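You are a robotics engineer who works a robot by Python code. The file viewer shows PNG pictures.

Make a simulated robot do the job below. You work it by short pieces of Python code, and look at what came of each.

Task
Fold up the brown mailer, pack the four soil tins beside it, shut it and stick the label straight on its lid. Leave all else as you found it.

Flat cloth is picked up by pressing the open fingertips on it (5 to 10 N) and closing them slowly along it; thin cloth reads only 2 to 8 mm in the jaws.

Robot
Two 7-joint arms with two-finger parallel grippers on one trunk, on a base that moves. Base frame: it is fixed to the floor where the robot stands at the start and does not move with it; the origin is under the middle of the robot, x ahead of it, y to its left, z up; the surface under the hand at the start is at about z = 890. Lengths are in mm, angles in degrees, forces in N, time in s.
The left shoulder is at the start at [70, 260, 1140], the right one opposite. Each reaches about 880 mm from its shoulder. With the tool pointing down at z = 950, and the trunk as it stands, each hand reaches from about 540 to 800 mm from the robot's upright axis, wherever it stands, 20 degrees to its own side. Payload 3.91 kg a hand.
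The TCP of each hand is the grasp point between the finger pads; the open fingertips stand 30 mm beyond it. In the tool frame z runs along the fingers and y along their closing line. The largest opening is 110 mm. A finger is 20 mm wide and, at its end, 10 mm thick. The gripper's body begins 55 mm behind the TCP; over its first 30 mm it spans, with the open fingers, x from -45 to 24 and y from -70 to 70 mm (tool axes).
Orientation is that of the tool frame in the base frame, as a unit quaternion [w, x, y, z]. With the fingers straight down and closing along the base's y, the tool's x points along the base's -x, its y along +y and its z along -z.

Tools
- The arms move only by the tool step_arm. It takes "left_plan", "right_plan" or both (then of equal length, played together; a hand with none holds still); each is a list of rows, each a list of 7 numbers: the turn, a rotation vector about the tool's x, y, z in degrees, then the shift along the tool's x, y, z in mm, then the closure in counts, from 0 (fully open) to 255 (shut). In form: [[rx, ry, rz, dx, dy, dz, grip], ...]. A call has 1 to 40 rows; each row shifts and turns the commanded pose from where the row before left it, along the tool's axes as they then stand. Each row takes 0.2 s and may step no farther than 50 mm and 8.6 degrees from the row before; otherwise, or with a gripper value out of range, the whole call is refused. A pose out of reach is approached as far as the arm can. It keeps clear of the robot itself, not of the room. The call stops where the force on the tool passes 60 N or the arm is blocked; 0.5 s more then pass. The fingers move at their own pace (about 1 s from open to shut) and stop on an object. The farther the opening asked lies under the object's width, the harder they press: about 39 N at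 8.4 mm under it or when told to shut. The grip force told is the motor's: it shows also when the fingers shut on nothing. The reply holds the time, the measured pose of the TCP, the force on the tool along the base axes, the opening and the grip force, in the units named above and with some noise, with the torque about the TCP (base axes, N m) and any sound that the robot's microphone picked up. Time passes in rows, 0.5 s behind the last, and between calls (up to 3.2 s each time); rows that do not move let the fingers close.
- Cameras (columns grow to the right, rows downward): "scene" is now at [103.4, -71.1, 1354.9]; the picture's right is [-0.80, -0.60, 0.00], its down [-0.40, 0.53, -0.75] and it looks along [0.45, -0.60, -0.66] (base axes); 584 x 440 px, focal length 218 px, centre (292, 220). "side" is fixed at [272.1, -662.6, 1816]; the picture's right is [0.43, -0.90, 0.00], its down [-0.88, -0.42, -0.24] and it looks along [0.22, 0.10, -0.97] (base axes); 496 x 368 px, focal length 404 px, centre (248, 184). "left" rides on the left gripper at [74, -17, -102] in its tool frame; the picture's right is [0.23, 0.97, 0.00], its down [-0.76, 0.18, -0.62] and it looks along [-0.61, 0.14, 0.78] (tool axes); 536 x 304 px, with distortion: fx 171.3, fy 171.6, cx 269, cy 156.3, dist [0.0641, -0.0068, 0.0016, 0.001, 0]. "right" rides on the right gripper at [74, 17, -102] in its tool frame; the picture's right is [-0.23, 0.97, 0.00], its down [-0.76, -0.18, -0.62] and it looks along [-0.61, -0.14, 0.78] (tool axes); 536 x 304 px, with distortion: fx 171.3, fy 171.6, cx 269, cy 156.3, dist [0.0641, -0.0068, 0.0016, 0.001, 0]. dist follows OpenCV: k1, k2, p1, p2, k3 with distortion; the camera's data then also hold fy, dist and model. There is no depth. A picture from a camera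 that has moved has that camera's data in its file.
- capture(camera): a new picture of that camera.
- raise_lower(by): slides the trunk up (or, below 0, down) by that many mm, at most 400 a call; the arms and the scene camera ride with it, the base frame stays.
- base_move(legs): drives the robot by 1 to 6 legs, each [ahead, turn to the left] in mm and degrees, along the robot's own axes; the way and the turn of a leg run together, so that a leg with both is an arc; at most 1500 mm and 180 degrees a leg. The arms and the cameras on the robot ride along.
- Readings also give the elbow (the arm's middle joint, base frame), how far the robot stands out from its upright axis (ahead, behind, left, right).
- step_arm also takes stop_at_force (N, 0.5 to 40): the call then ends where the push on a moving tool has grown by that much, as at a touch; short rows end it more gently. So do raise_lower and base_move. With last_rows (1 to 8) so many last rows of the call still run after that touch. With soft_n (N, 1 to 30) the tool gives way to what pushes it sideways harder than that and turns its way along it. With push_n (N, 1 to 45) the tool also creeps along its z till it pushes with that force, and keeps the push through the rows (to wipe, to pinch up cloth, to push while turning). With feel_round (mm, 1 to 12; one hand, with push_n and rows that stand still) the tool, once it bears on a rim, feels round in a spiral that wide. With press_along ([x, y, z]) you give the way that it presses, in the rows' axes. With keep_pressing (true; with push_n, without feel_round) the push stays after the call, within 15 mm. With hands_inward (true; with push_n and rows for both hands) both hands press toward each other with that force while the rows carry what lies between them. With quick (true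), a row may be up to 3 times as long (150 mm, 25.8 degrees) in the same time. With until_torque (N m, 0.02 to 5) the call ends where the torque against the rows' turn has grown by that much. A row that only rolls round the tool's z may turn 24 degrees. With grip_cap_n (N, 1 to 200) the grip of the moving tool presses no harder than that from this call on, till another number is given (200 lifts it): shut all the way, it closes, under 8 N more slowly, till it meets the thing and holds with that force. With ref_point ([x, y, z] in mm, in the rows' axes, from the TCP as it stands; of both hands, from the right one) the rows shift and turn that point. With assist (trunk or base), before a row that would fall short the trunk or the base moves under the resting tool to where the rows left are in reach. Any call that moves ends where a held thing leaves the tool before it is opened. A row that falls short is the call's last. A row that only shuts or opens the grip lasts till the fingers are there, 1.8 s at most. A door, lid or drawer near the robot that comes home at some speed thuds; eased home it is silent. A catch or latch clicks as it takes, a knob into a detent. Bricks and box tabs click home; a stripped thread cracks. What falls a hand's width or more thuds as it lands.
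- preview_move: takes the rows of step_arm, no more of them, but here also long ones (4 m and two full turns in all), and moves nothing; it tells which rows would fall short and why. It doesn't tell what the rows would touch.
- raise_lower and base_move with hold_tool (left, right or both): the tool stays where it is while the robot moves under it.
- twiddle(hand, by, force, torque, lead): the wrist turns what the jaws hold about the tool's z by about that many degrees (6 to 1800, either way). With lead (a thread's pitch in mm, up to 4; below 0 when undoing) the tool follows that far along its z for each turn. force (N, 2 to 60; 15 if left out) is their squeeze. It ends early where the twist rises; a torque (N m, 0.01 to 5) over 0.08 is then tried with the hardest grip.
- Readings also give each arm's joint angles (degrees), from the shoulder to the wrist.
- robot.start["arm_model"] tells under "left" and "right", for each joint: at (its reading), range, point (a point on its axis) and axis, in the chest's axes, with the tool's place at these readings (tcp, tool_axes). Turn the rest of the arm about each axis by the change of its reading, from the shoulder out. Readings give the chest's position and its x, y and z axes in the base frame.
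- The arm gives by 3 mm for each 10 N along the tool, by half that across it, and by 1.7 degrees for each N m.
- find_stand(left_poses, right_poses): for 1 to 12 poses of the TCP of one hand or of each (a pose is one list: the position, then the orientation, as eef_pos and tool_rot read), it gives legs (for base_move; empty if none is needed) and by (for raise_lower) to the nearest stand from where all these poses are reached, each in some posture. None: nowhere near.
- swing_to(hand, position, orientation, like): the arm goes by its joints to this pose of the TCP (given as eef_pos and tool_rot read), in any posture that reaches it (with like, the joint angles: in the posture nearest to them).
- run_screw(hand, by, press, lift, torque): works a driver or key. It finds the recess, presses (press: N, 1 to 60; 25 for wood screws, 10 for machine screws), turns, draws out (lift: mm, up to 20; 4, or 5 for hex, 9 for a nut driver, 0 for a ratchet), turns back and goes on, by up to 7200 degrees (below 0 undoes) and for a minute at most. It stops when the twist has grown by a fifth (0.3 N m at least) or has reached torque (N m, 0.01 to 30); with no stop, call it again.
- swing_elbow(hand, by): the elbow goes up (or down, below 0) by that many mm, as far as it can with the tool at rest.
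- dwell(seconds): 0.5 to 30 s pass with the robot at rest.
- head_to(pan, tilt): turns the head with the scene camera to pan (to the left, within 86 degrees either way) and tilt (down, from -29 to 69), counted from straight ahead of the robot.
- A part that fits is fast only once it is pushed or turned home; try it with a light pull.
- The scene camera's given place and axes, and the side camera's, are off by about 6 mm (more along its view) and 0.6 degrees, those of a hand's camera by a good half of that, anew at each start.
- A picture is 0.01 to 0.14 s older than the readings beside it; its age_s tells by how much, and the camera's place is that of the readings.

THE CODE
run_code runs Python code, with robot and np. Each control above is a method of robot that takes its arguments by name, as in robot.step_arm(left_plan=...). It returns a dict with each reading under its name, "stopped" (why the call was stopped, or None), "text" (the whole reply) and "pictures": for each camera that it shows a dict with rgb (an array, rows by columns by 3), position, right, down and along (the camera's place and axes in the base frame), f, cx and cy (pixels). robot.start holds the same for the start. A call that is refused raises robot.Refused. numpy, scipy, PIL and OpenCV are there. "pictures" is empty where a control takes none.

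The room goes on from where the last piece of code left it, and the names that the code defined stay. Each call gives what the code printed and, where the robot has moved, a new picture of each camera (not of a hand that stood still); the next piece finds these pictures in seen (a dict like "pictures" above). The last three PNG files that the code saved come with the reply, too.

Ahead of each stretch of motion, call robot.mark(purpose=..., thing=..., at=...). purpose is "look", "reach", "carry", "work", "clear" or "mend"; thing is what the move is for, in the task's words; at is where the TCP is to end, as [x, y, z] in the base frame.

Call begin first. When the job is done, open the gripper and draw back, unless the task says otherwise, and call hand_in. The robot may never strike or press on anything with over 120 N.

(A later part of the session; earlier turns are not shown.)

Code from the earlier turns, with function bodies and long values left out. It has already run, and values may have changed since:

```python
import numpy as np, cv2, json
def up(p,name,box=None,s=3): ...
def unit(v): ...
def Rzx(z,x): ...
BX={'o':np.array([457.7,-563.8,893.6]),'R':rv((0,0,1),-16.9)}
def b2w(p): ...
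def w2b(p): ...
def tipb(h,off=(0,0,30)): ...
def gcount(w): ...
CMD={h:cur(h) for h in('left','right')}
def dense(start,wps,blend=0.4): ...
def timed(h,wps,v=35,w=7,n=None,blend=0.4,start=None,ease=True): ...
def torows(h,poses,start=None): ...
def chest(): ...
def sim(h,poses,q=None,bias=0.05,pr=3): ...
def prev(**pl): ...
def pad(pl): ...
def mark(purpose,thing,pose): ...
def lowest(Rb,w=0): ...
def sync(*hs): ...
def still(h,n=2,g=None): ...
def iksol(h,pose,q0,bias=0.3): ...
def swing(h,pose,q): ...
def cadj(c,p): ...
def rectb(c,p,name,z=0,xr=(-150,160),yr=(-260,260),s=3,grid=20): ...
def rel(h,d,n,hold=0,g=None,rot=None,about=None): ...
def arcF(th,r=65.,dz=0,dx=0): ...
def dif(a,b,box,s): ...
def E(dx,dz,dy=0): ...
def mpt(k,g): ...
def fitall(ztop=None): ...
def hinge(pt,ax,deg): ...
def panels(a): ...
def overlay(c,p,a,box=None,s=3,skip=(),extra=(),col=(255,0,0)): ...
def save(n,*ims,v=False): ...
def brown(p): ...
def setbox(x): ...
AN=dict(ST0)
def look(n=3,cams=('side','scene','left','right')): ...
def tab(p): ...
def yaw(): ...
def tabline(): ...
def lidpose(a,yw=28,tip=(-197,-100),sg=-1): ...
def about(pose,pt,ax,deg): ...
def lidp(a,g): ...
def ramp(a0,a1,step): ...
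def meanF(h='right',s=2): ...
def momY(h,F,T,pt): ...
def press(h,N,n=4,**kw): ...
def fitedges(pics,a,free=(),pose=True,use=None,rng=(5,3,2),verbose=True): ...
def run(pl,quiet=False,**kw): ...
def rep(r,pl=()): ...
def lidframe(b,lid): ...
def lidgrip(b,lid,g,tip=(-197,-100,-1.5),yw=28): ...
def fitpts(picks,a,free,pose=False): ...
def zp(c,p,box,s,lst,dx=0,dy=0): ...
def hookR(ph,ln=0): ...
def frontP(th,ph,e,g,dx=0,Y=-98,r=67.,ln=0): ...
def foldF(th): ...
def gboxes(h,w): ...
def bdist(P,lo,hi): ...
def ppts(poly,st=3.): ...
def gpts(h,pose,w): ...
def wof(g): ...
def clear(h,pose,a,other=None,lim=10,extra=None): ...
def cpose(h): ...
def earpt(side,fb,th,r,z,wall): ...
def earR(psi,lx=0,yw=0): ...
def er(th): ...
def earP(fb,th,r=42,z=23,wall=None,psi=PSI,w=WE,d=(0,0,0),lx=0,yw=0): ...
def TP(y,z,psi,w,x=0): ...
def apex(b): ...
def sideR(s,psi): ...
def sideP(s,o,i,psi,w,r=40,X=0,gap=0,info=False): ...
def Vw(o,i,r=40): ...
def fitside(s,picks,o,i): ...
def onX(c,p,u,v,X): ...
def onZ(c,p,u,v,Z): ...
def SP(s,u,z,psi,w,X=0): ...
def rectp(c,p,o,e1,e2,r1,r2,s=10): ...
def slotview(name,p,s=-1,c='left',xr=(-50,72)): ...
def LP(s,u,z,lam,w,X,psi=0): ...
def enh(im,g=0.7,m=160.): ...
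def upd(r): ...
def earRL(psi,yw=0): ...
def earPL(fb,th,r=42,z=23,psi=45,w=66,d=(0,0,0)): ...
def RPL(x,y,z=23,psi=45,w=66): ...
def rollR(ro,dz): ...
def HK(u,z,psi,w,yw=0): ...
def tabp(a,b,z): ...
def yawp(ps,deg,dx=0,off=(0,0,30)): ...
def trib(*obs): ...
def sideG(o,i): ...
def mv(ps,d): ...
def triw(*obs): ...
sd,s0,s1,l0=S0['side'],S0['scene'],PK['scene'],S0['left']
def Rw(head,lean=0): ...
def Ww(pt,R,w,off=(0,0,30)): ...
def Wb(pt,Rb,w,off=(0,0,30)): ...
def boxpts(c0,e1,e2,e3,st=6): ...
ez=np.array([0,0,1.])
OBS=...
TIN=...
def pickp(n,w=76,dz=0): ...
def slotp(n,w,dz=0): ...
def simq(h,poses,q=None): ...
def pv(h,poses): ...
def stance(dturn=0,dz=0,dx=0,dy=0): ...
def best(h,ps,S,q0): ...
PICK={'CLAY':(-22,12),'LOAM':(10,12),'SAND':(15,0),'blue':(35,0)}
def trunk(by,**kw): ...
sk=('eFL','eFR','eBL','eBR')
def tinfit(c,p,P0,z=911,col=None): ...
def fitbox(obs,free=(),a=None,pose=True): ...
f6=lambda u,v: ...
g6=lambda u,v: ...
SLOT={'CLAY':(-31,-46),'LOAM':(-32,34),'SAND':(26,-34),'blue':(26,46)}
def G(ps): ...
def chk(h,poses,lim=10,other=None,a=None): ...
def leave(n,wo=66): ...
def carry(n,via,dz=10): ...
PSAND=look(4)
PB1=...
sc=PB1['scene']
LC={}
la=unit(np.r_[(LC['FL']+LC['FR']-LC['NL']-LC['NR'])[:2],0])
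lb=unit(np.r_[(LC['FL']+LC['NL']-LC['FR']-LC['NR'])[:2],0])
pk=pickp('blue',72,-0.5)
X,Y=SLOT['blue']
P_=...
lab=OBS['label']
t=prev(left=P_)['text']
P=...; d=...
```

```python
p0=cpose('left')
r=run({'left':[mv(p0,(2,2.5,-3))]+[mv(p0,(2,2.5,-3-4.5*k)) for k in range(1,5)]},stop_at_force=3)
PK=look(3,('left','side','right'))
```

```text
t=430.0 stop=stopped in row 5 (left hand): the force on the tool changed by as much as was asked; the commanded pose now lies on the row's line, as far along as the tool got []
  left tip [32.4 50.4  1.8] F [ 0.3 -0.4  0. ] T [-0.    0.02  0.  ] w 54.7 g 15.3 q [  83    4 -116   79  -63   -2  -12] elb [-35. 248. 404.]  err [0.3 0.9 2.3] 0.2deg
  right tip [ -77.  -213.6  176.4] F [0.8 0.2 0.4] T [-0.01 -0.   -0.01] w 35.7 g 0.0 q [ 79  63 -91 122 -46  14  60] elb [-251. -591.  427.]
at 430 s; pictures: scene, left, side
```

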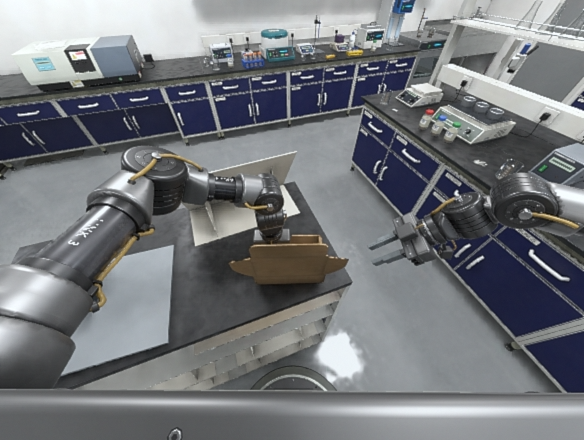

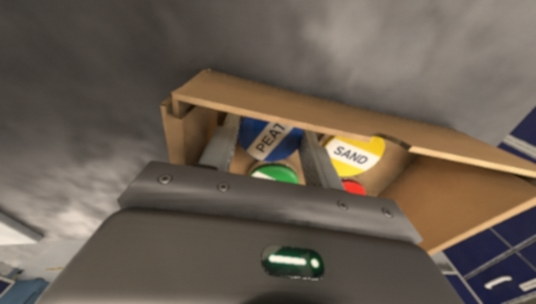

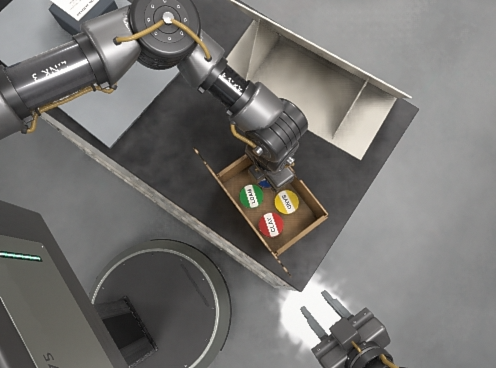

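```python
rad=np.radians
def Hn(a=None):
    b=rad((a or AN)['b']);return np.array([-67.7-68.3*np.cos(b),0,68.3*np.sin(b)])
def phi_of(a): return 180-a['b']-a['lid']
def withphi(ph,**k):
    a=dict(AN);a['lid']=180-a['b']-ph;a.update(k);return a
def ff(sg,ph,th):
    u=np.array([np.cos(rad(ph)),0,np.sin(rad(ph))]);n=np.array([u[2],0,-u[0]]);y=np.array([0,sg,0.])
    return Hn()+98*y,u,y*np.cos(rad(th))+n*np.sin(rad(th)),n*np.cos(rad(th))-y*np.sin(rad(th))
def forkR(sg,ga,psi=45,ph=94.4):
    o,u,d,m=ff(sg,ph,ga);return Rzx(-d*np.sin(rad(psi))-u*np.cos(rad(psi)),d*np.cos(rad(psi))-u*np.sin(rad(psi)))
PH0=94.4
def forkP(sg,th,dl,w,back=0):
    o,u,d,m=ff(sg,PH0,th);return Wb(o+73*u+45*d-1.5*m,forkR(sg,th+dl),w,(0,0,30+back))
def pushP(sg,ph,th,ga,w,lc=79,sc=39,gap=0,psi=45):
    o,u,d,m=ff(sg,ph,th);R=forkR(sg,ga,psi);yr=-np.sign(R[:,1]@ff(sg,94.4,ga)[3])
    return Wb(o+lc*u+sc*d-(3+gap)*m,R,w,(-8,yr*w/2,29))
SG={'left':1,'right':-1}
def flapplan(h):
    sg=SG[h];F=[];A=[]
    for th,dl in[(1,2),(4,5),(9,7),(15,8),(22,9),(29,10),(36,10),(43,10),(49,10),(53,9)]:
        F.append(forkP(sg,th,dl,7));A.append(withphi(PH0,dL=th,dR=th))
    for ph,th,ga,w,gap in[(94,57,60,14,1.5),(93.5,62,57,24,0),(93,68,52,34,0),(92,75,46,42,0),(91,82,40,48,0),(89.5,89,35,50,0),(88,95,31,50,0),(86.5,99,28,50,0),(85.5,100,27,50,0)]:
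        F.append(pushP(sg,ph,th,ga,w,gap=gap));A.append(withphi(ph,dL=th,dR=th))
    n1=len(F)
    for ph in(84,81,77,73,69,65,61,57,53,49,45,42.5,42):
        F.append(pushP(sg,ph,100,27,50));A.append(withphi(ph,dL=100,dR=100))
    return F,A,n1
FL,AA,n1=flapplan('left');FR,_,_=flapplan('right')
for i,(l,r_,a) in enumerate(zip(FL,FR,AA)):
    print(i,round(phi_of(a)),a['dL'],w2b(l[0]+30*l[1][:,2]).round(),clear('left',l,a,r_,12,OBS),clear('right',r_,a,None,12,OBS))
p,R=CMD['left'];A_=[(p,R,gcount(62)),(p+[0,0,2.],R,gcount(62))]
LA=timed('left',[Wb((30,50,70),Rw(0,0),62),Wb((28,75,112),Rw(12,3),56),Wb((0,190,160),earRL(25,-35),40),forkP(1,0,0,30,55)],v=34,w=7.5,start=A_[-1])
RA=timed('right',[forkP(-1,0,0,30,55)],n=len(LA))
print(len(LA));chk('left',LA,15)
sim('left',LA+[forkP(1,0,0,30,0)]+FL,pr=5);sim('right',RA+[forkP(-1,0,0,30,0)]+FR,pr=8)
```

```text
0 94 1 [-80. 143. 141.] ['dL/f+ 1'] ['dR/f- 1']
1 94 4 [-78. 143. 141.] ['dL/f+ 1'] ['dR/f- 1']
2 94 9 [-74. 143. 141.] ['dL/f+ 1'] ['dR/f- 1']
3 94 15 [-70. 142. 142.] ['dL/f+ 1'] ['dR/f- 1']
4 94 22 [-64. 140. 142.] ['dL/f+ 1'] ['dR/f- 1']
5 94 29 [-59. 138. 142.] ['dL/f+ 1'] ['dR/f- 1']
6 94 36 [-55. 135. 143.] ['dL/f+ 1'] ['dR/f- 1']
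7 94 43 [-50. 132. 143.] ['dL/f+ 1'] ['dR/f- 1']
8 94 49 [-47. 129. 143.] ['dL/f+ 1'] ['dR/f- 1']
9 94 53 [-45. 126. 143.] ['dL/f+ 1'] ['dR/f- 1']
10 94 57 [-41. 119. 143.] ['dL/f- 4'] ['dR/f+ 4']
11 94 62 [-35. 112. 143.] ['dL/f- 3'] ['dR/f+ 3']
12 93 68 [-28. 105. 143.] ['dL/f- 3'] ['dR/f+ 3']
13 92 75 [-21.  99. 143.] ['dL/f- 3'] ['dR/f+ 3']
14 91 82 [-15.  95. 143.] ['dL/f- 2'] ['dR/f+ 2']
15 90 89 [-11.  91. 142.] ['dL/f- 2'] ['dR/f+ 2']
16 88 95 [ -8.  89. 141.] ['dL/f- 2'] ['dR/f+ 2']
17 86 99 [ -6.  87. 140.] ['dL/f- 1'] ['dR/f+ 1']
18 86 100 [ -4.  87. 139.] ['dL/f- 1'] ['dR/f+ 1']
19 84 100 [ -2.  87. 138.] ['dL/f- 1'] ['dR/f+ 1']
20 81 100 [  2.  87. 135.] ['dL/f- 1'] ['dR/f+ 1']
21 77 100 [  7.  87. 132.] ['dL/f- 1'] ['dR/f+ 1']
22 73 100 [ 11.  87. 128.] ['dL/f- 1'] ['dR/f+ 1']
23 69 100 [ 15.  87. 123.] ['dL/f- 1'] ['dR/f+ 1']
24 65 100 [ 19.  87. 119.] ['dL/f- 1'] ['dR/f+ 1']
25 61 100 [ 23.  87. 114.] ['dL/f- 1'] ['dR/f+ 1']
26 57 100 [ 26.  87. 109.] ['dL/f- 1'] ['dR/f+ 1']
27 53 100 [ 29.  87. 103.] ['dL/f- 1'] ['dR/f+ 1']
28 49 100 [32. 87. 98.] ['dL/f- 1'] ['dR/f+ 1']
29 45 100 [34. 87. 92.] ['tuck/body 12', 'dL/f- 1'] ['tuck/body 12', 'dR/f+ 1']
30 42 100 [35. 87. 88.] ['tuck/body 10', 'oL/f- 9', 'iL/f- 10', 'dL/f- 1'] ['tuck/body 10', 'oR/f+ 9', 'iR/f+ 10', 'dR/f+ 1']
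31 42 100 [36. 87. 87.] ['tuck/body 9', 'oL/f- 9', 'iL/f- 10', 'dL/f- 1'] ['tuck/body 9', 'oR/f+ 9', 'iR/f+ 10', 'dR/f+ 1']
18
0 [32. 50. 13.] ['base/f- 13', 'eFL/k- 7', 'oL/k- 9', 'iL/k- 4']
1 [31. 50. 36.] ['eFL/k- 12', 'oL/k- 11', 'iL/k- 7']
2 [30. 53. 68.] ['eFL/f- 11', 'oL/f- 12', 'iL/f- 8']
0 [  84    5 -114   80  -64   -2  -11] err 0.0 marg 20 elbow [-36. 251. 411.] wr [ 34.  51. 311.]
5 [  95   17 -108   93  -70   11    9] err 0.0 marg 14 elbow [-38. 325. 482.] wr [ 41. 115. 415.]
10 [  94   38 -104  101  -65   21   30] err 0.0 marg 19 elbow [-87. 457. 479.] wr [ 37. 263. 432.]
15 [ 82  62 -93 126 -47  10  57] err 0.0 marg 18 elbow [-199.  573.  432.] wr [-77. 375. 402.]
20 [ 73  57 -91 123 -43   7  53] err 0.0 marg 21 elbow [-178.  552.  395.] wr [-69. 348. 356.]
25 [ 85  38 -99  98 -63  34  19] err 0.0 marg 21 elbow [-87. 455. 430.] wr [ 42. 265. 381.]
30 [  91   26 -108   86  -65   42    8] err 0.0 marg 19 elbow [-54. 386. 455.] wr [ 77. 204. 385.]
35 [ 82  36 -96  95 -54  28  33] err 0.0 marg 30 elbow [-82. 443. 415.] wr [ 51. 256. 372.]
40 [ 80  36 -95  93 -54  26  35] err 0.0 marg 30 elbow [-84. 443. 405.] wr [ 56. 261. 361.]
45 [ 79  33 -96  85 -54  28  30] err 0.0 marg 30 elbow [-77. 426. 394.] wr [ 75. 257. 339.]
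50 [ 77  31 -96  80 -54  29  26] err 0.0 marg 30 elbow [-74. 415. 383.] wr [ 84. 255. 319.]
0 [ 78  63 -90 122 -45  14  59] err 0.0 marg 22 elbow [-250. -590.  421.] wr [ -99. -413.  391.]
8 [ 75  62 -86 124 -47  11  59] err 0.0 marg 20 elbow [-246. -586.  411.] wr [-104. -401.  391.]
16 [ 73  60 -83 126 -47   8  60] err 0.0 marg 18 elbow [-241. -582.  403.] wr [-109. -389.  392.]
24 [ 82  36 -94  97 -64  31  22] err 0.0 marg 20 elbow [-119. -468.  414.] wr [  22. -285.  378.]
32 [  88   23 -105   82  -62   41   15] err 0.0 marg 22 elbow [ -78. -394.  443.] wr [  68. -222.  382.]
40 [ 82  29 -96  87 -55  29  32] err 0.0 marg 29 elbow [ -98. -430.  408.] wr [  53. -257.  362.]
48 [ 79  24 -99  74 -54  33  24] err 0.0 marg 30 elbow [ -88. -400.  390.] wr [  80. -251.  325.]
50 [ 79  24 -99  73 -54  33  24] err 0.0 marg 30 elbow [ -87. -397.  387.] wr [  82. -250.  321.]
at 430 s; pictures: none, as the robot has not moved
```

```python
t=prev(left=A_+LA)['text']
if 'every row' in t:
    mark('clear','soil tin (blue, PEAT)',LA[4]);run({'left':A_},quiet=True)
    mark('reach','left dust flap of the mailer',LA[-1])
    r=run({'left':LA});PK=look(4)
    save('a.png',overlay('side',PK['side'],AN,(170,120,350,300),6,skip=sk))
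    save('b.png',overlay('left',PK['left'],AN,(170,0,400,220),5,skip=sk))
    save('c.png',overlay('right',PK['right'],AN,(160,20,360,210),5,skip=sk))
```

```text
every row is in reach
t=436.0 stop=None []
  left tip [-83.9 180.9 176.9] F [ 0.7 -0.5  0.8] T [ 0.04 -0.03  0.02] w 30.3 g 0.0 q [ 79  66 -94 130 -40   5  61] elb [-222.  588.  424.]  err [ 0.4 -1.  -2.6] 0.3deg
  right tip [ -77.2 -213.3  176.6] F [-0.5  0.3  0.5] T [-0.01  0.02 -0.03] w 35.7 g 0.1 q [ 80  63 -92 122 -45  14  60] elb [-251. -590.  426.]
at 436 s; pictures: scene, left, side, a.png, b.png, c.png
```

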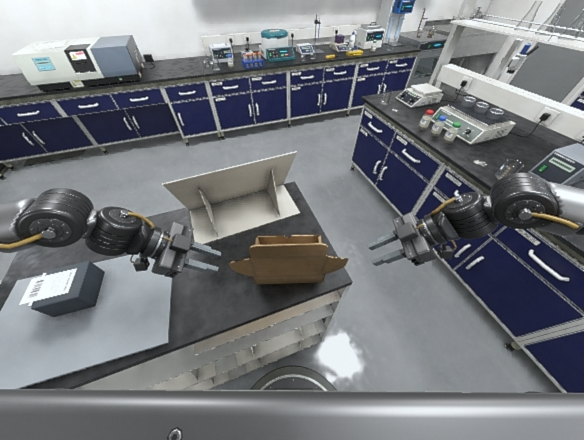

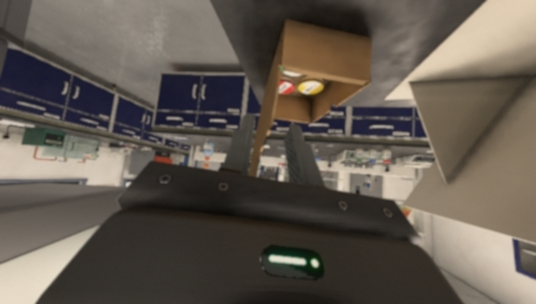

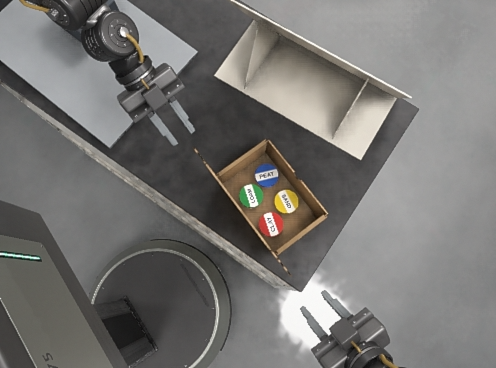

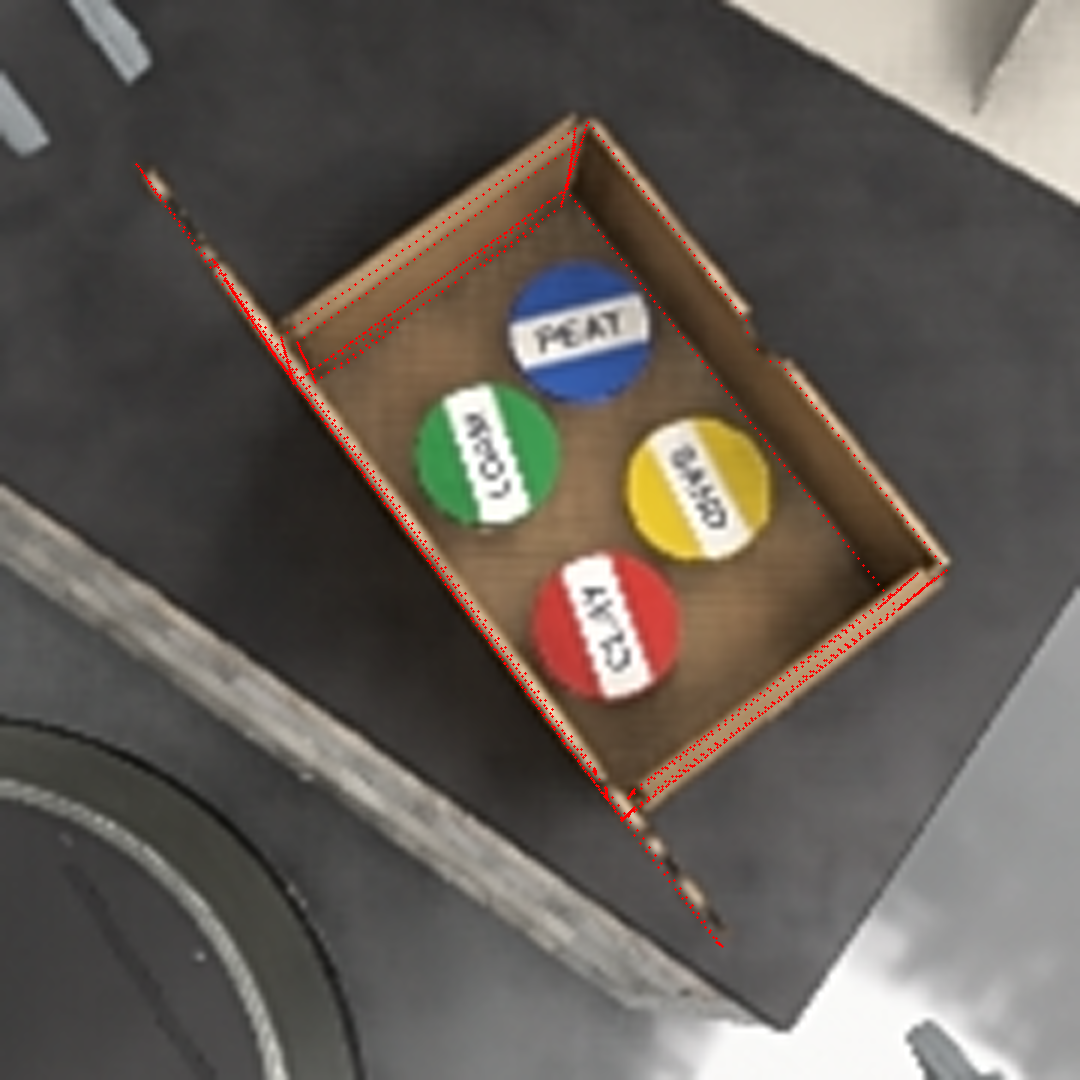

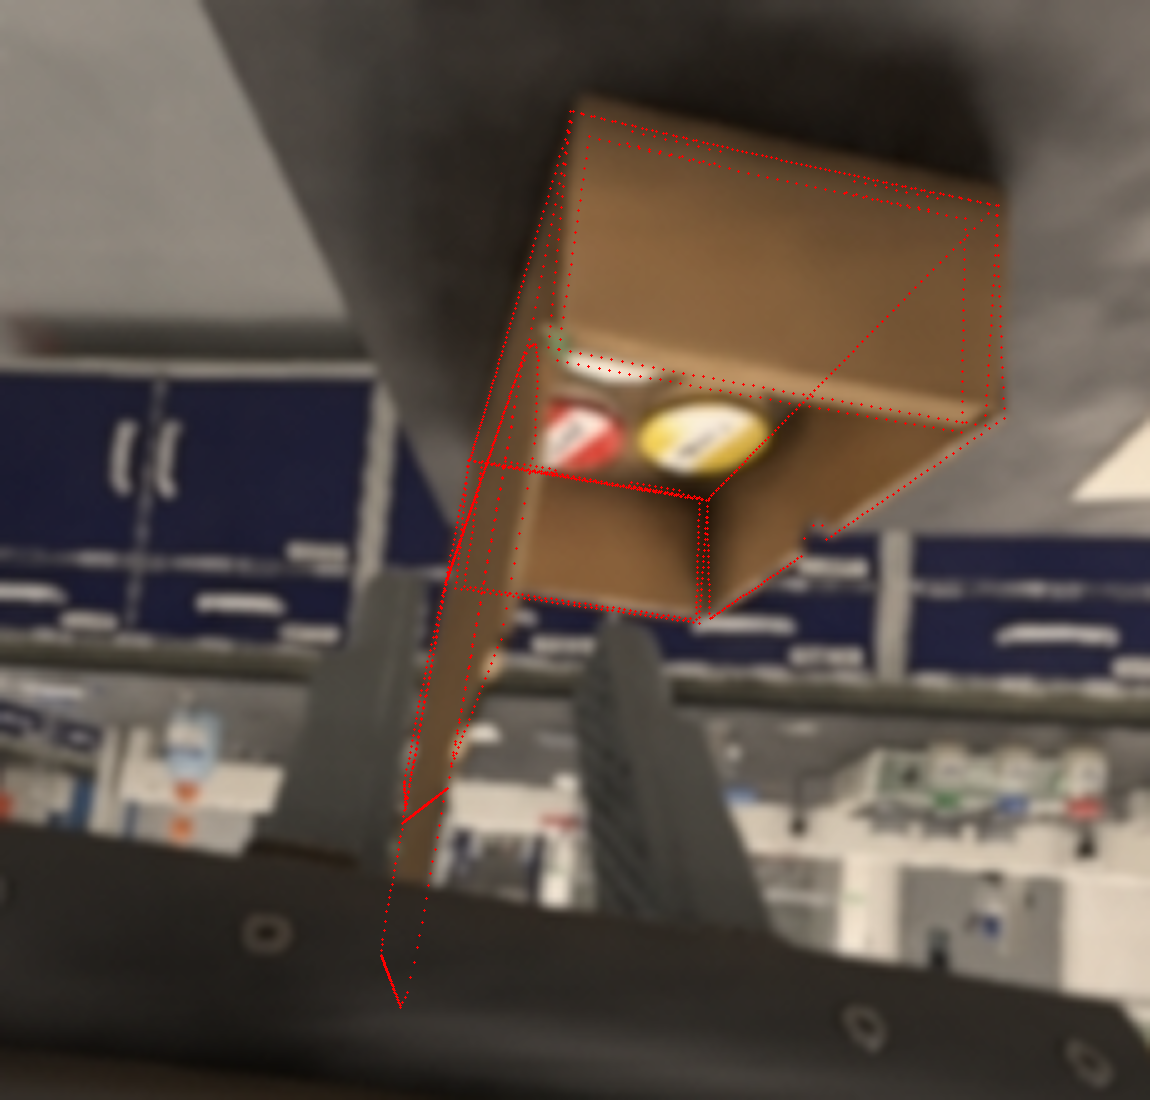

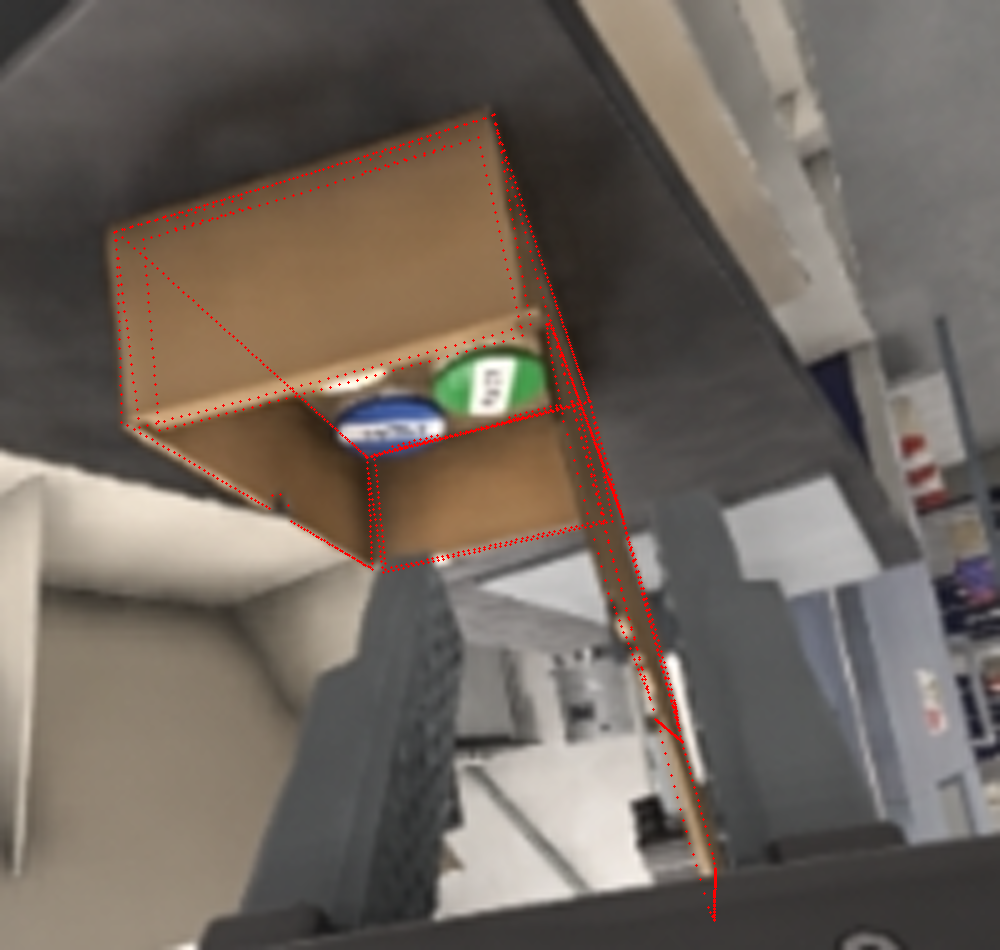

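```python
def flapplan(h):
    sg=SG[h];F=[];A=[]
    for th,dl in[(1,2),(4,5),(9,7),(15,8),(22,9),(29,10),(36,10),(43,10),(49,10),(53,9)]:
        F.append(forkP(sg,th,dl,7));A.append(withphi(PH0,dL=th,dR=th))
    for ph,th,ga,w,gap in[(94,57,60,14,1.5),(93.5,62,57,24,0),(93,68,51,34,0),(92,75,45,42,0),(91,82,38,48,0),(89.5,89,32,50,0),(88,95,27,50,0),(86.5,99,24,50,0),(85.5,100,23,50,0)]:
        F.append(pushP(sg,ph,th,ga,w,gap=gap));A.append(withphi(ph,dL=th,dR=th))
    n1=len(F)
    for ph in(84,81,77,73,69,65,61,57,53,49,45,42.5,42):
        F.append(pushP(sg,ph,100,22,50));A.append(withphi(ph,dL=100,dR=100))
    return [mv(f,(1.8,0,0)) for f in F],A,n1
FL,AA,n1=flapplan('left');FR,_,_=flapplan('right')
print(clear('left',FL[-1],AA[-1],FR[-1],20,OBS))
pin={h:mv(forkP(SG[h],0,0,22),(1.8,0,0)) for h in SG}
IN={h:timed(h,[pin[h]],n=6)+[(pin[h][0],pin[h][1],gcount(7))] for h in SG}
t=prev(left=IN['left']+FL,right=IN['right']+FR)['text'] if len(IN['left']+FL)<=40 else 'long'
if 'every row' in t:
    mark('reach','dust flaps of the mailer',pin['left']);r=run(IN)
    mark('work','dust flaps of the mailer',FL[9])
    if not r['stopped']:
        r=run({'left':FL[:10],'right':FR[:10]});PK=look(3)
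        save('a.png',overlay('side',PK['side'],AA[9],(170,120,350,300),6,skip=sk))
        save('b.png',overlay('left',PK['left'],AA[9],(150,0,400,220),4.5,skip=sk))
        save('c.png',overlay('right',PK['right'],AA[9],(140,0,390,220),4.5,skip=sk))
```

```text
['f/f+ 16', 'tuck/body 14', 'eFL/f- 18', 'oL/f- 9', 'iL/f- 10', 'dL/f- 2']
every row is in reach
t=438.5 stop=None []
  left tip [-78.9 143.4 139.6] F [-0.8 -0.1 -0.2] T [-0.   -0.01  0.02] w 10.0 g 0.0 q [ 73  59 -95 128 -37  -2  60] elb [-188.  564.  398.]  err [ 0.6  0.5 -1.1] 0.2deg
  right tip [ -80.3 -143.5  142.2] F [ 0.1 -0.6 -0.1] T [ 0.    0.01 -0.02] w 7.7 g 0.1 q [ 74  54 -92 124 -41   1  59] elb [-207. -556.  389.]  err [-0.8 -0.3  1.7] 0.5deg
t=441.3 stop=None []
  left tip [-42.6 125.9 142.6] F [0.1 1.2 0.3] T [-0.04 -0.02  0.01] w 6.3 g 1.7 q [  92   25 -112   87  -65   45    3] elb [-50. 382. 462.]  err [ 0.5 -0.3 -1. ] 0.4deg
  right tip [ -43.4 -128.9  145.2] F [-0.9 -2.3 -1. ] T [-0.01  0.02  0.03] w 6.6 g 0.9 q [  93   18 -113   81  -68   47   -2] elb [ -69. -370.  468.]  err [-0.5 -2.5  1.9] 0.4deg
at 441 s; pictures: scene, right, left, side, a.png, b.png, c.png
```

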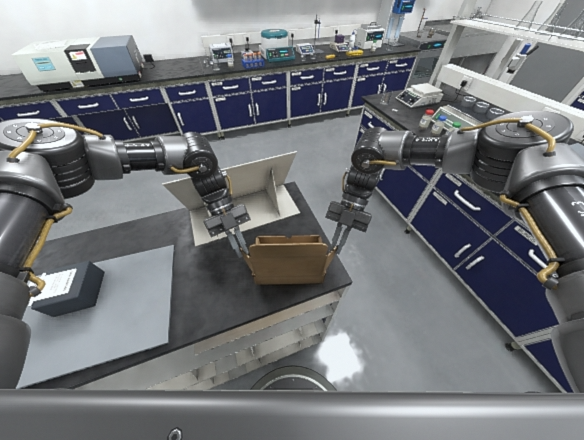

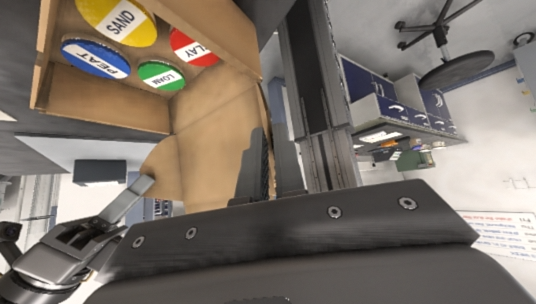

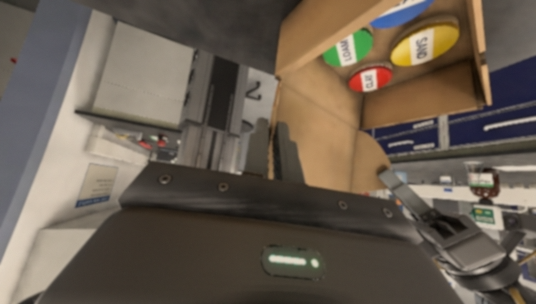

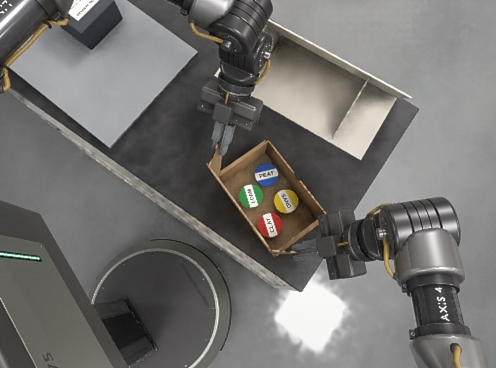

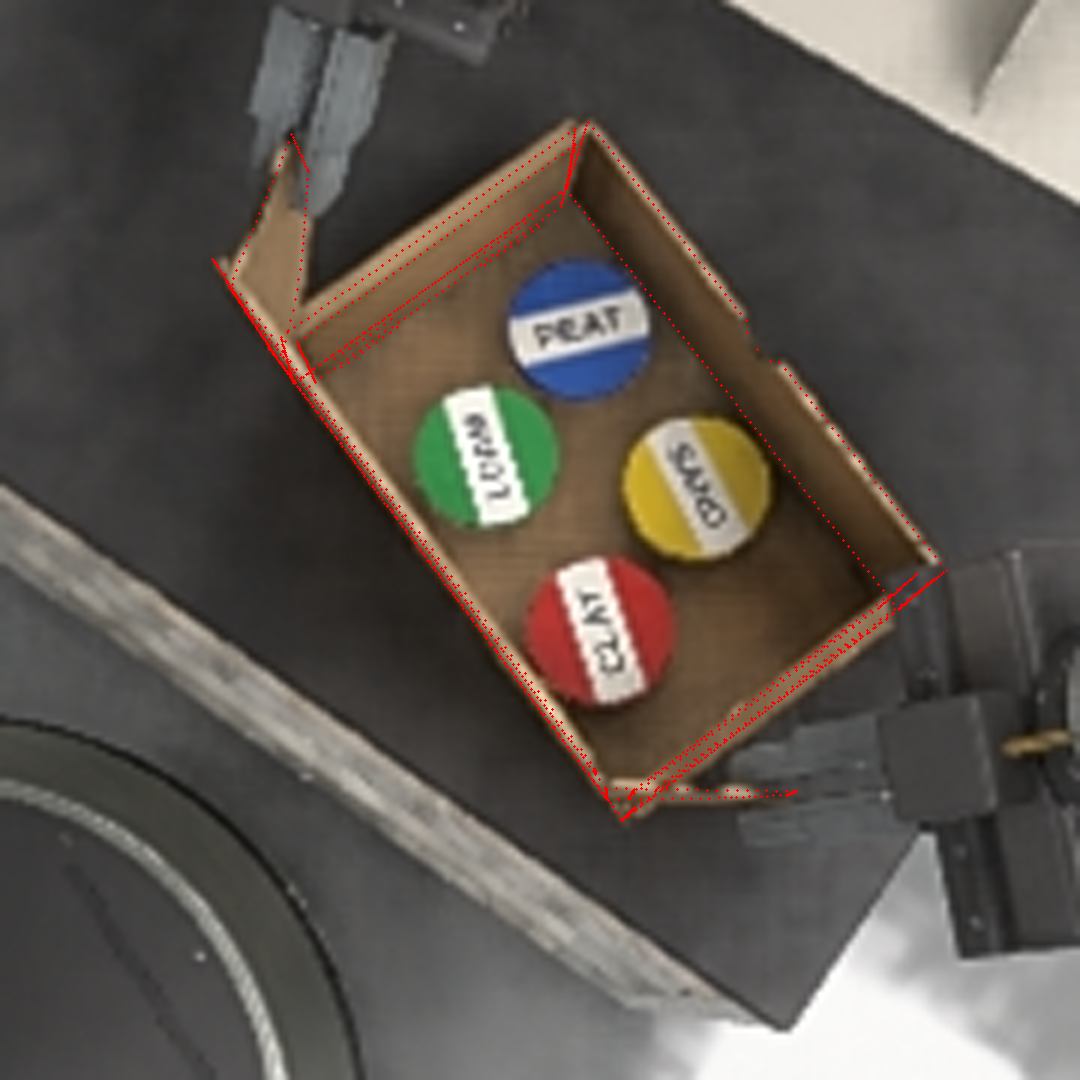

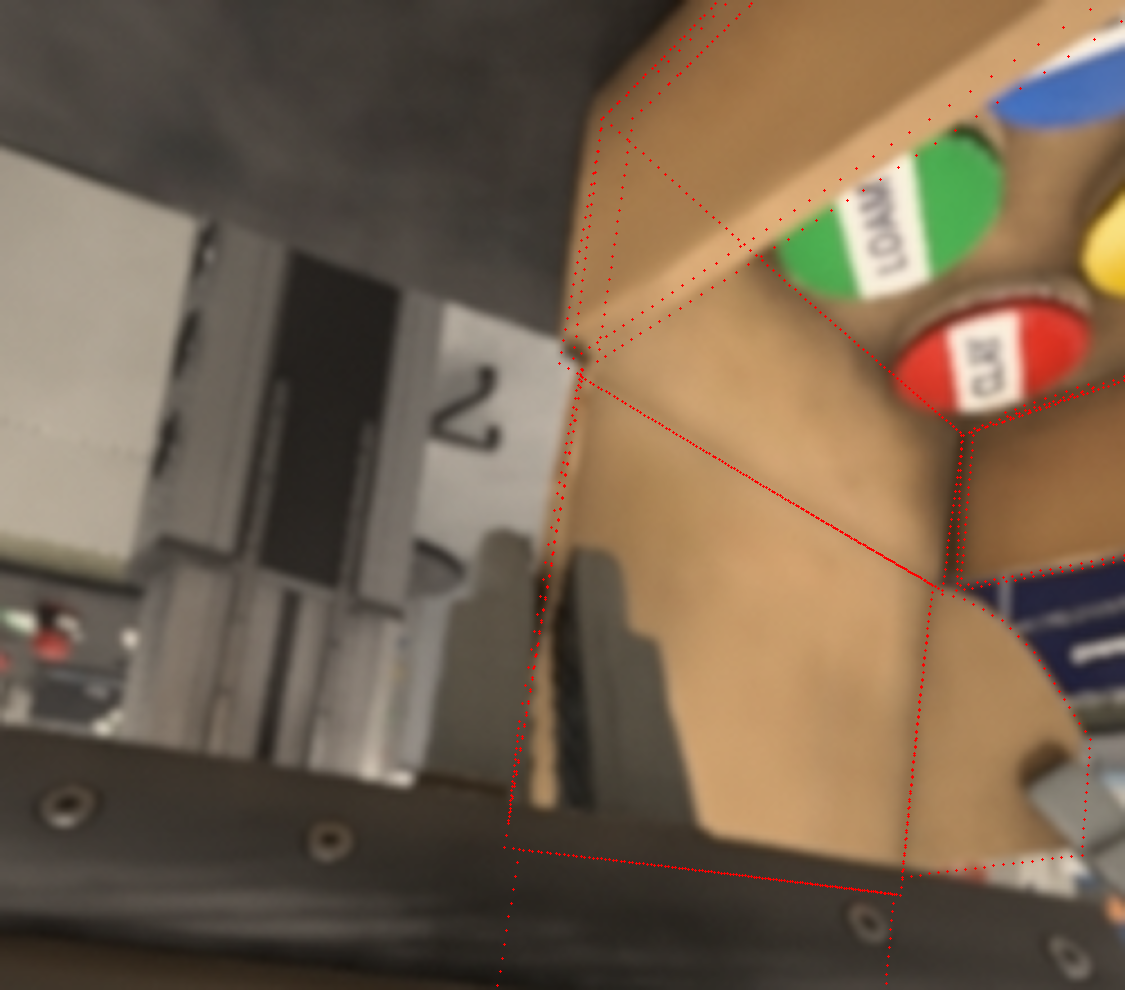

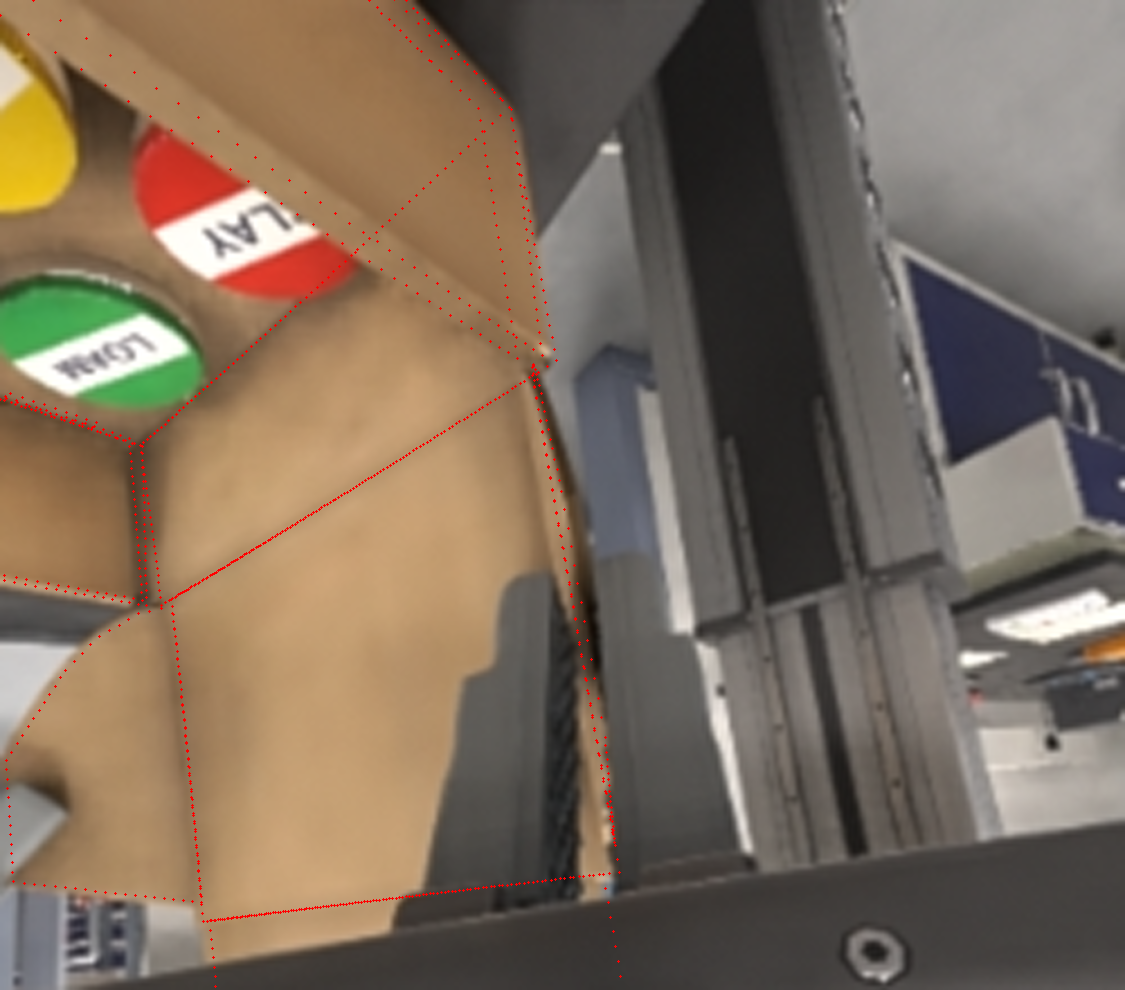

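```python
r=run({'left':FL[10:n1],'right':FR[10:n1]});PK=look(3);a=AA[n1-1]
save('a.png',overlay('side',PK['side'],a,(170,120,350,300),6,skip=sk))
save('b.png',overlay('left',PK['left'],a,(150,0,400,220),4.5,skip=sk))
save('c.png',overlay('right',PK['right'],a,(140,0,390,220),4.5,skip=sk))
```

```text
t=443.9 stop=None []
  left tip [ -1.6  87.9 138.6] F [-0.6  1.2  0.3] T [ 0.04  0.03 -0.02] w 50.5 g 0.1 q [ 81  38 -95  98 -50  23  41] elb [-91. 457. 412.]  err [ 0.6 -1.1 -0.6] 0.5deg
  right tip [ -3.  -90.1 140.1] F [-0.3 -2.1 -0.4] T [-0.03  0.03  0.06] w 50.0 g 0.5 q [ 80  33 -93  94 -54  24  37] elb [-110. -451.  404.]  err [-1.1 -0.9  1.1] 0.6deg
at 444 s; pictures: scene, right, left, side, a.png, b.png, c.png
```

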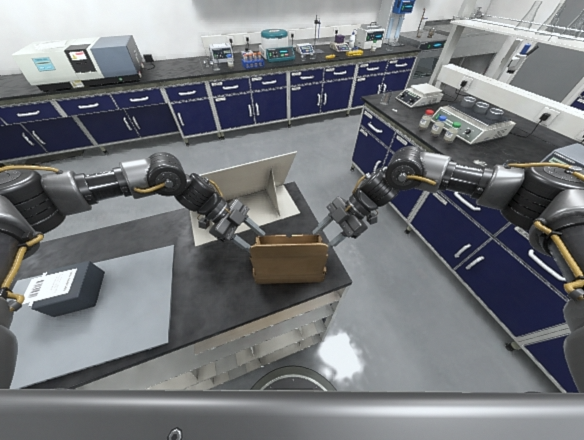

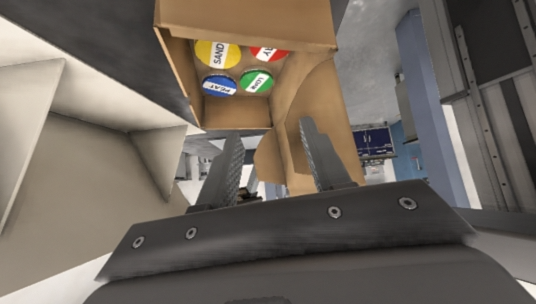

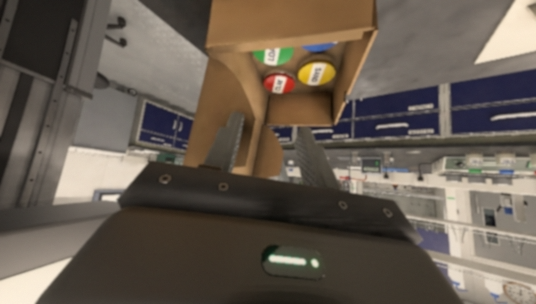

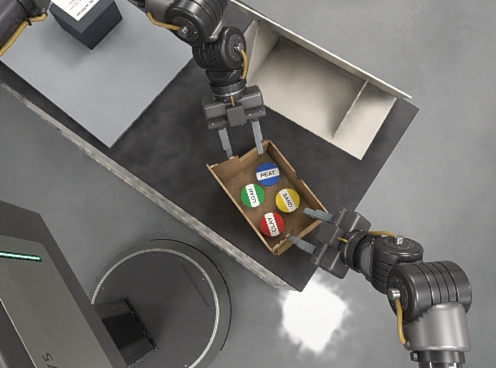

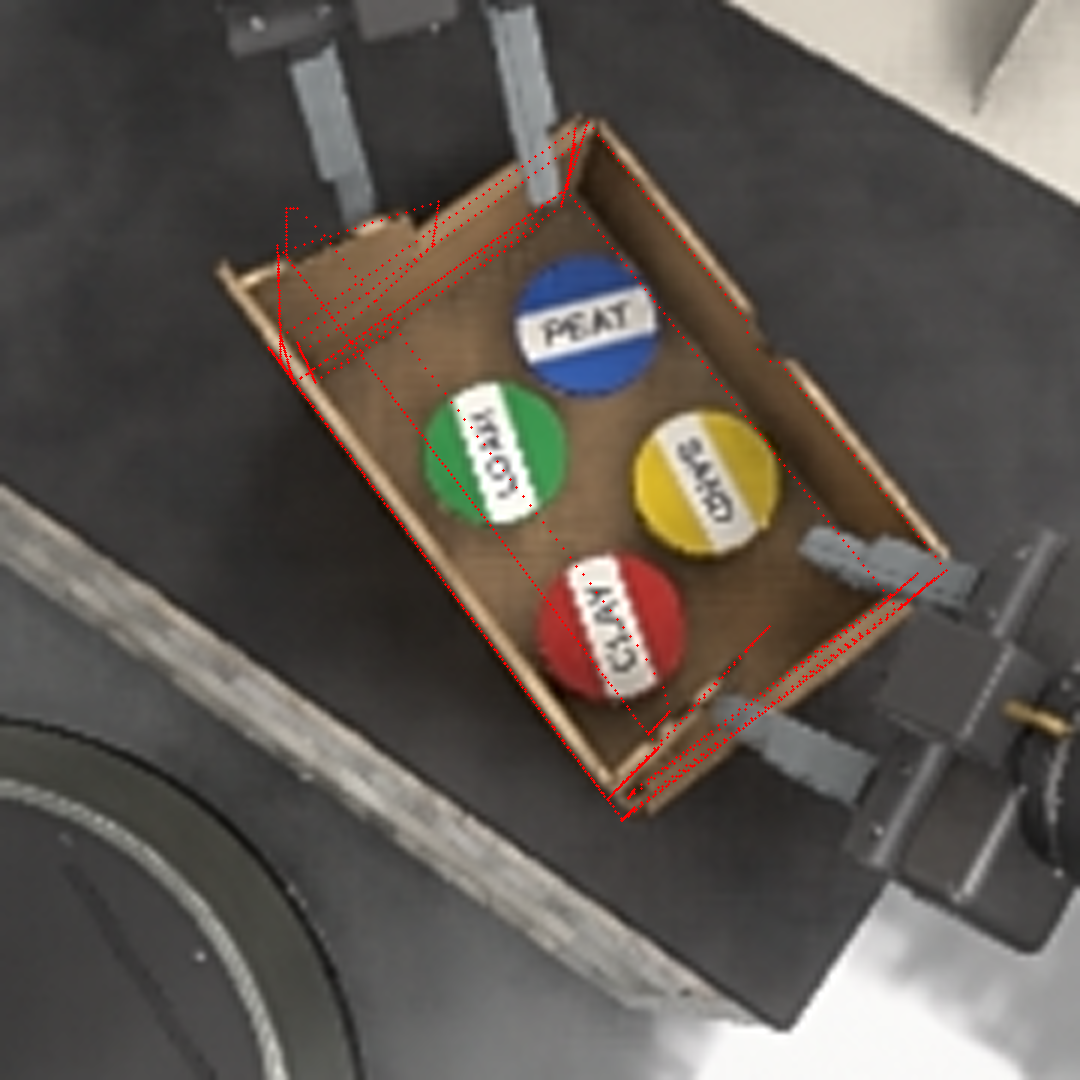

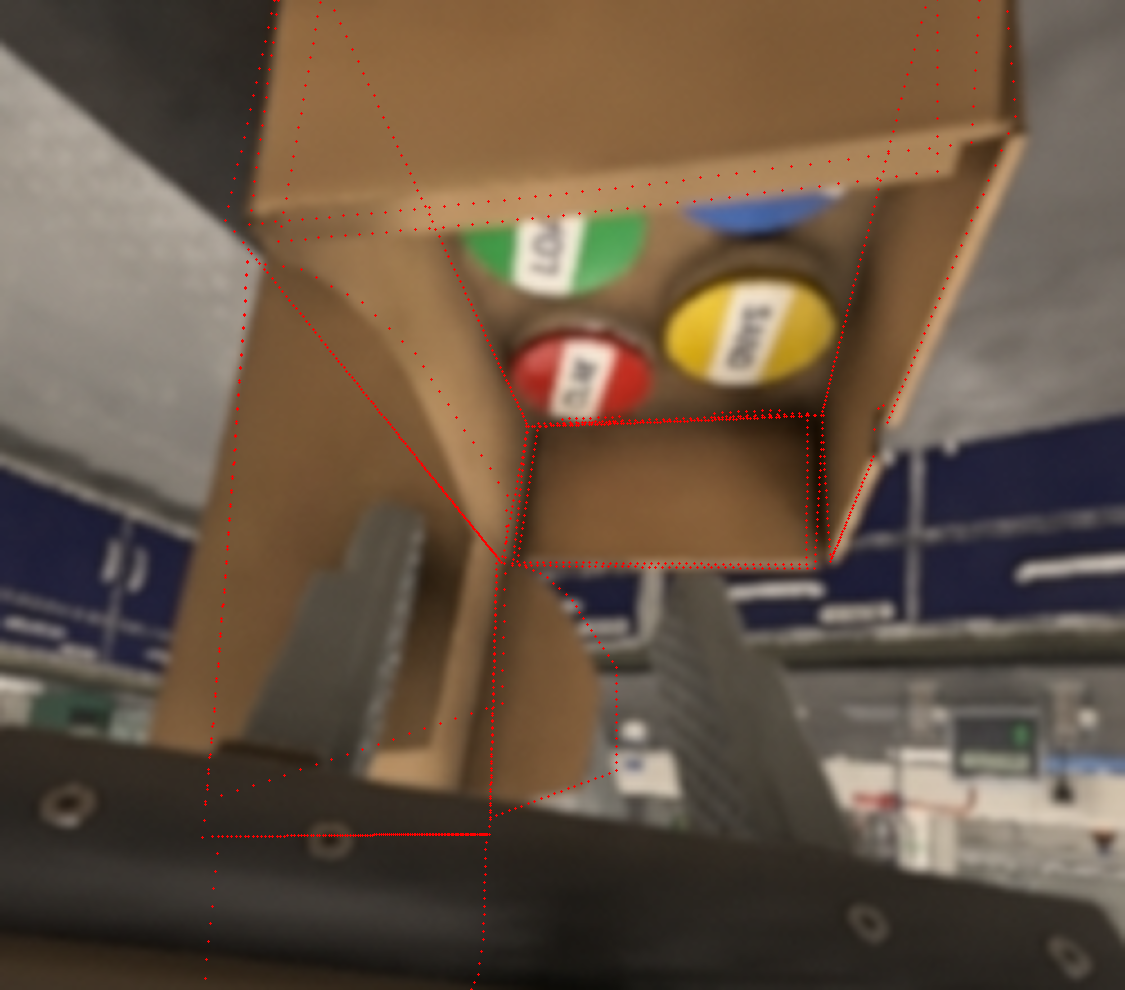

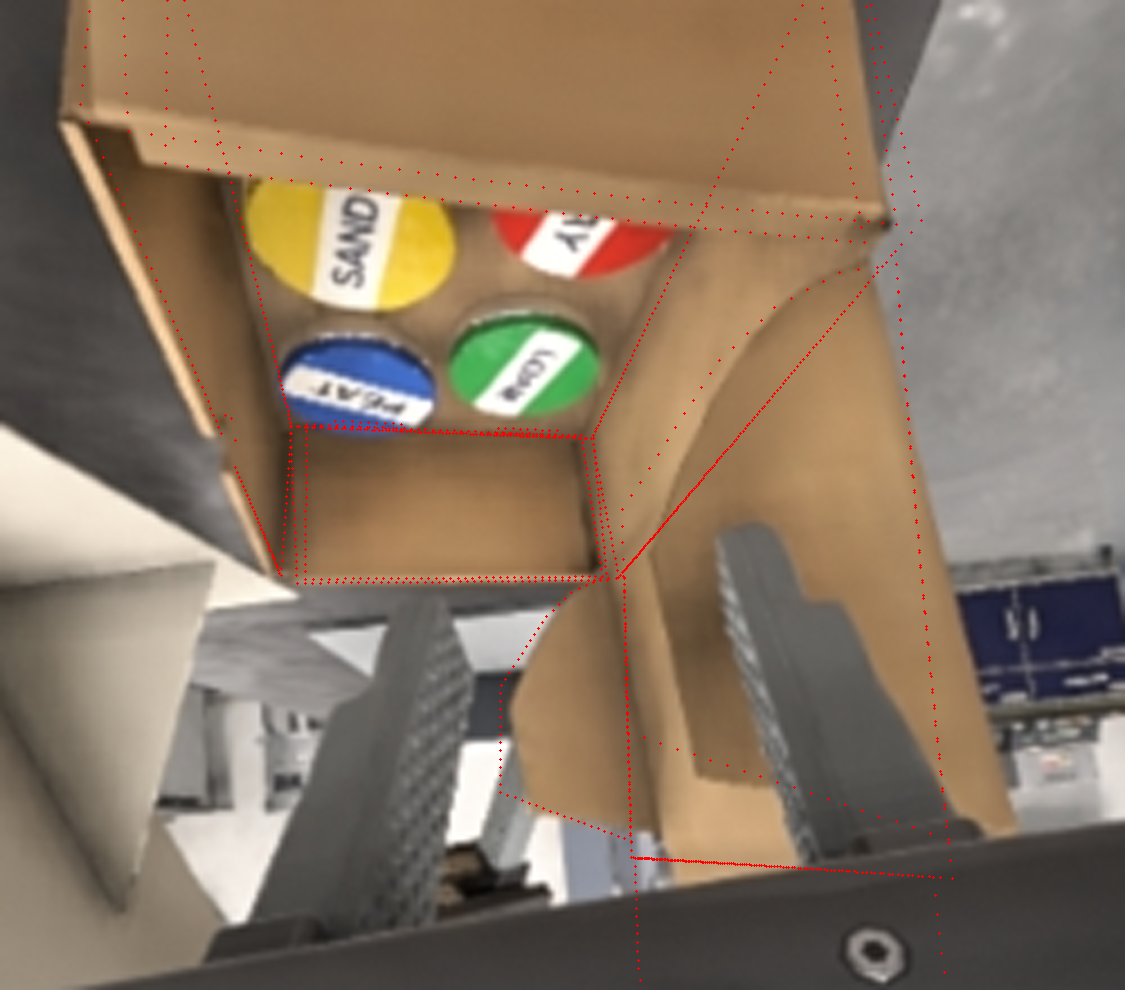

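```python
r=robot.dwell(seconds=3);upd(r)
print([l for l in r['text'].split('\n') if 'force' in l])
for h in SG:print(h,(BX['R'].T@np.array(r[h+'_mean force'] if h+'_mean force' in r else r[h+'_ft_force'])).round(2))
PK2=look(4)
a=withphi(94,dL=100,dR=100)
save('a.png',overlay('side',PK2['side'],a,(170,120,350,300),6,skip=sk))
d=np.abs(PK2['right']['rgb'].astype(float)-PK['right']['rgb']).sum(2)
save('b.png',cv2.resize(PK['right']['rgb'][0:220,220:390],None,fx=3.5,fy=3.5,interpolation=cv2.INTER_CUBIC),cv2.resize(PK2['right']['rgb'][0:220,220:390],None,fx=3.5,fy=3.5,interpolation=cv2.INTER_CUBIC))
```

```text
['left_ft_force: [1.2, 1.2, 0.1]', 'left_mean force: [0.69, 1.16, 0.0]', 'left_gripper_force: 0.2', 'right_ft_force: [-0.6, -1.3, 0.1]', 'right_mean force: [-0.59, -1.37, 0.02]', 'right_gripper_force: 0.1']
left [0.07 1.35 0.  ]
right [ 0.11 -1.49  0.02]
at 447 s; pictures: scene, side, a.png, b.png
```

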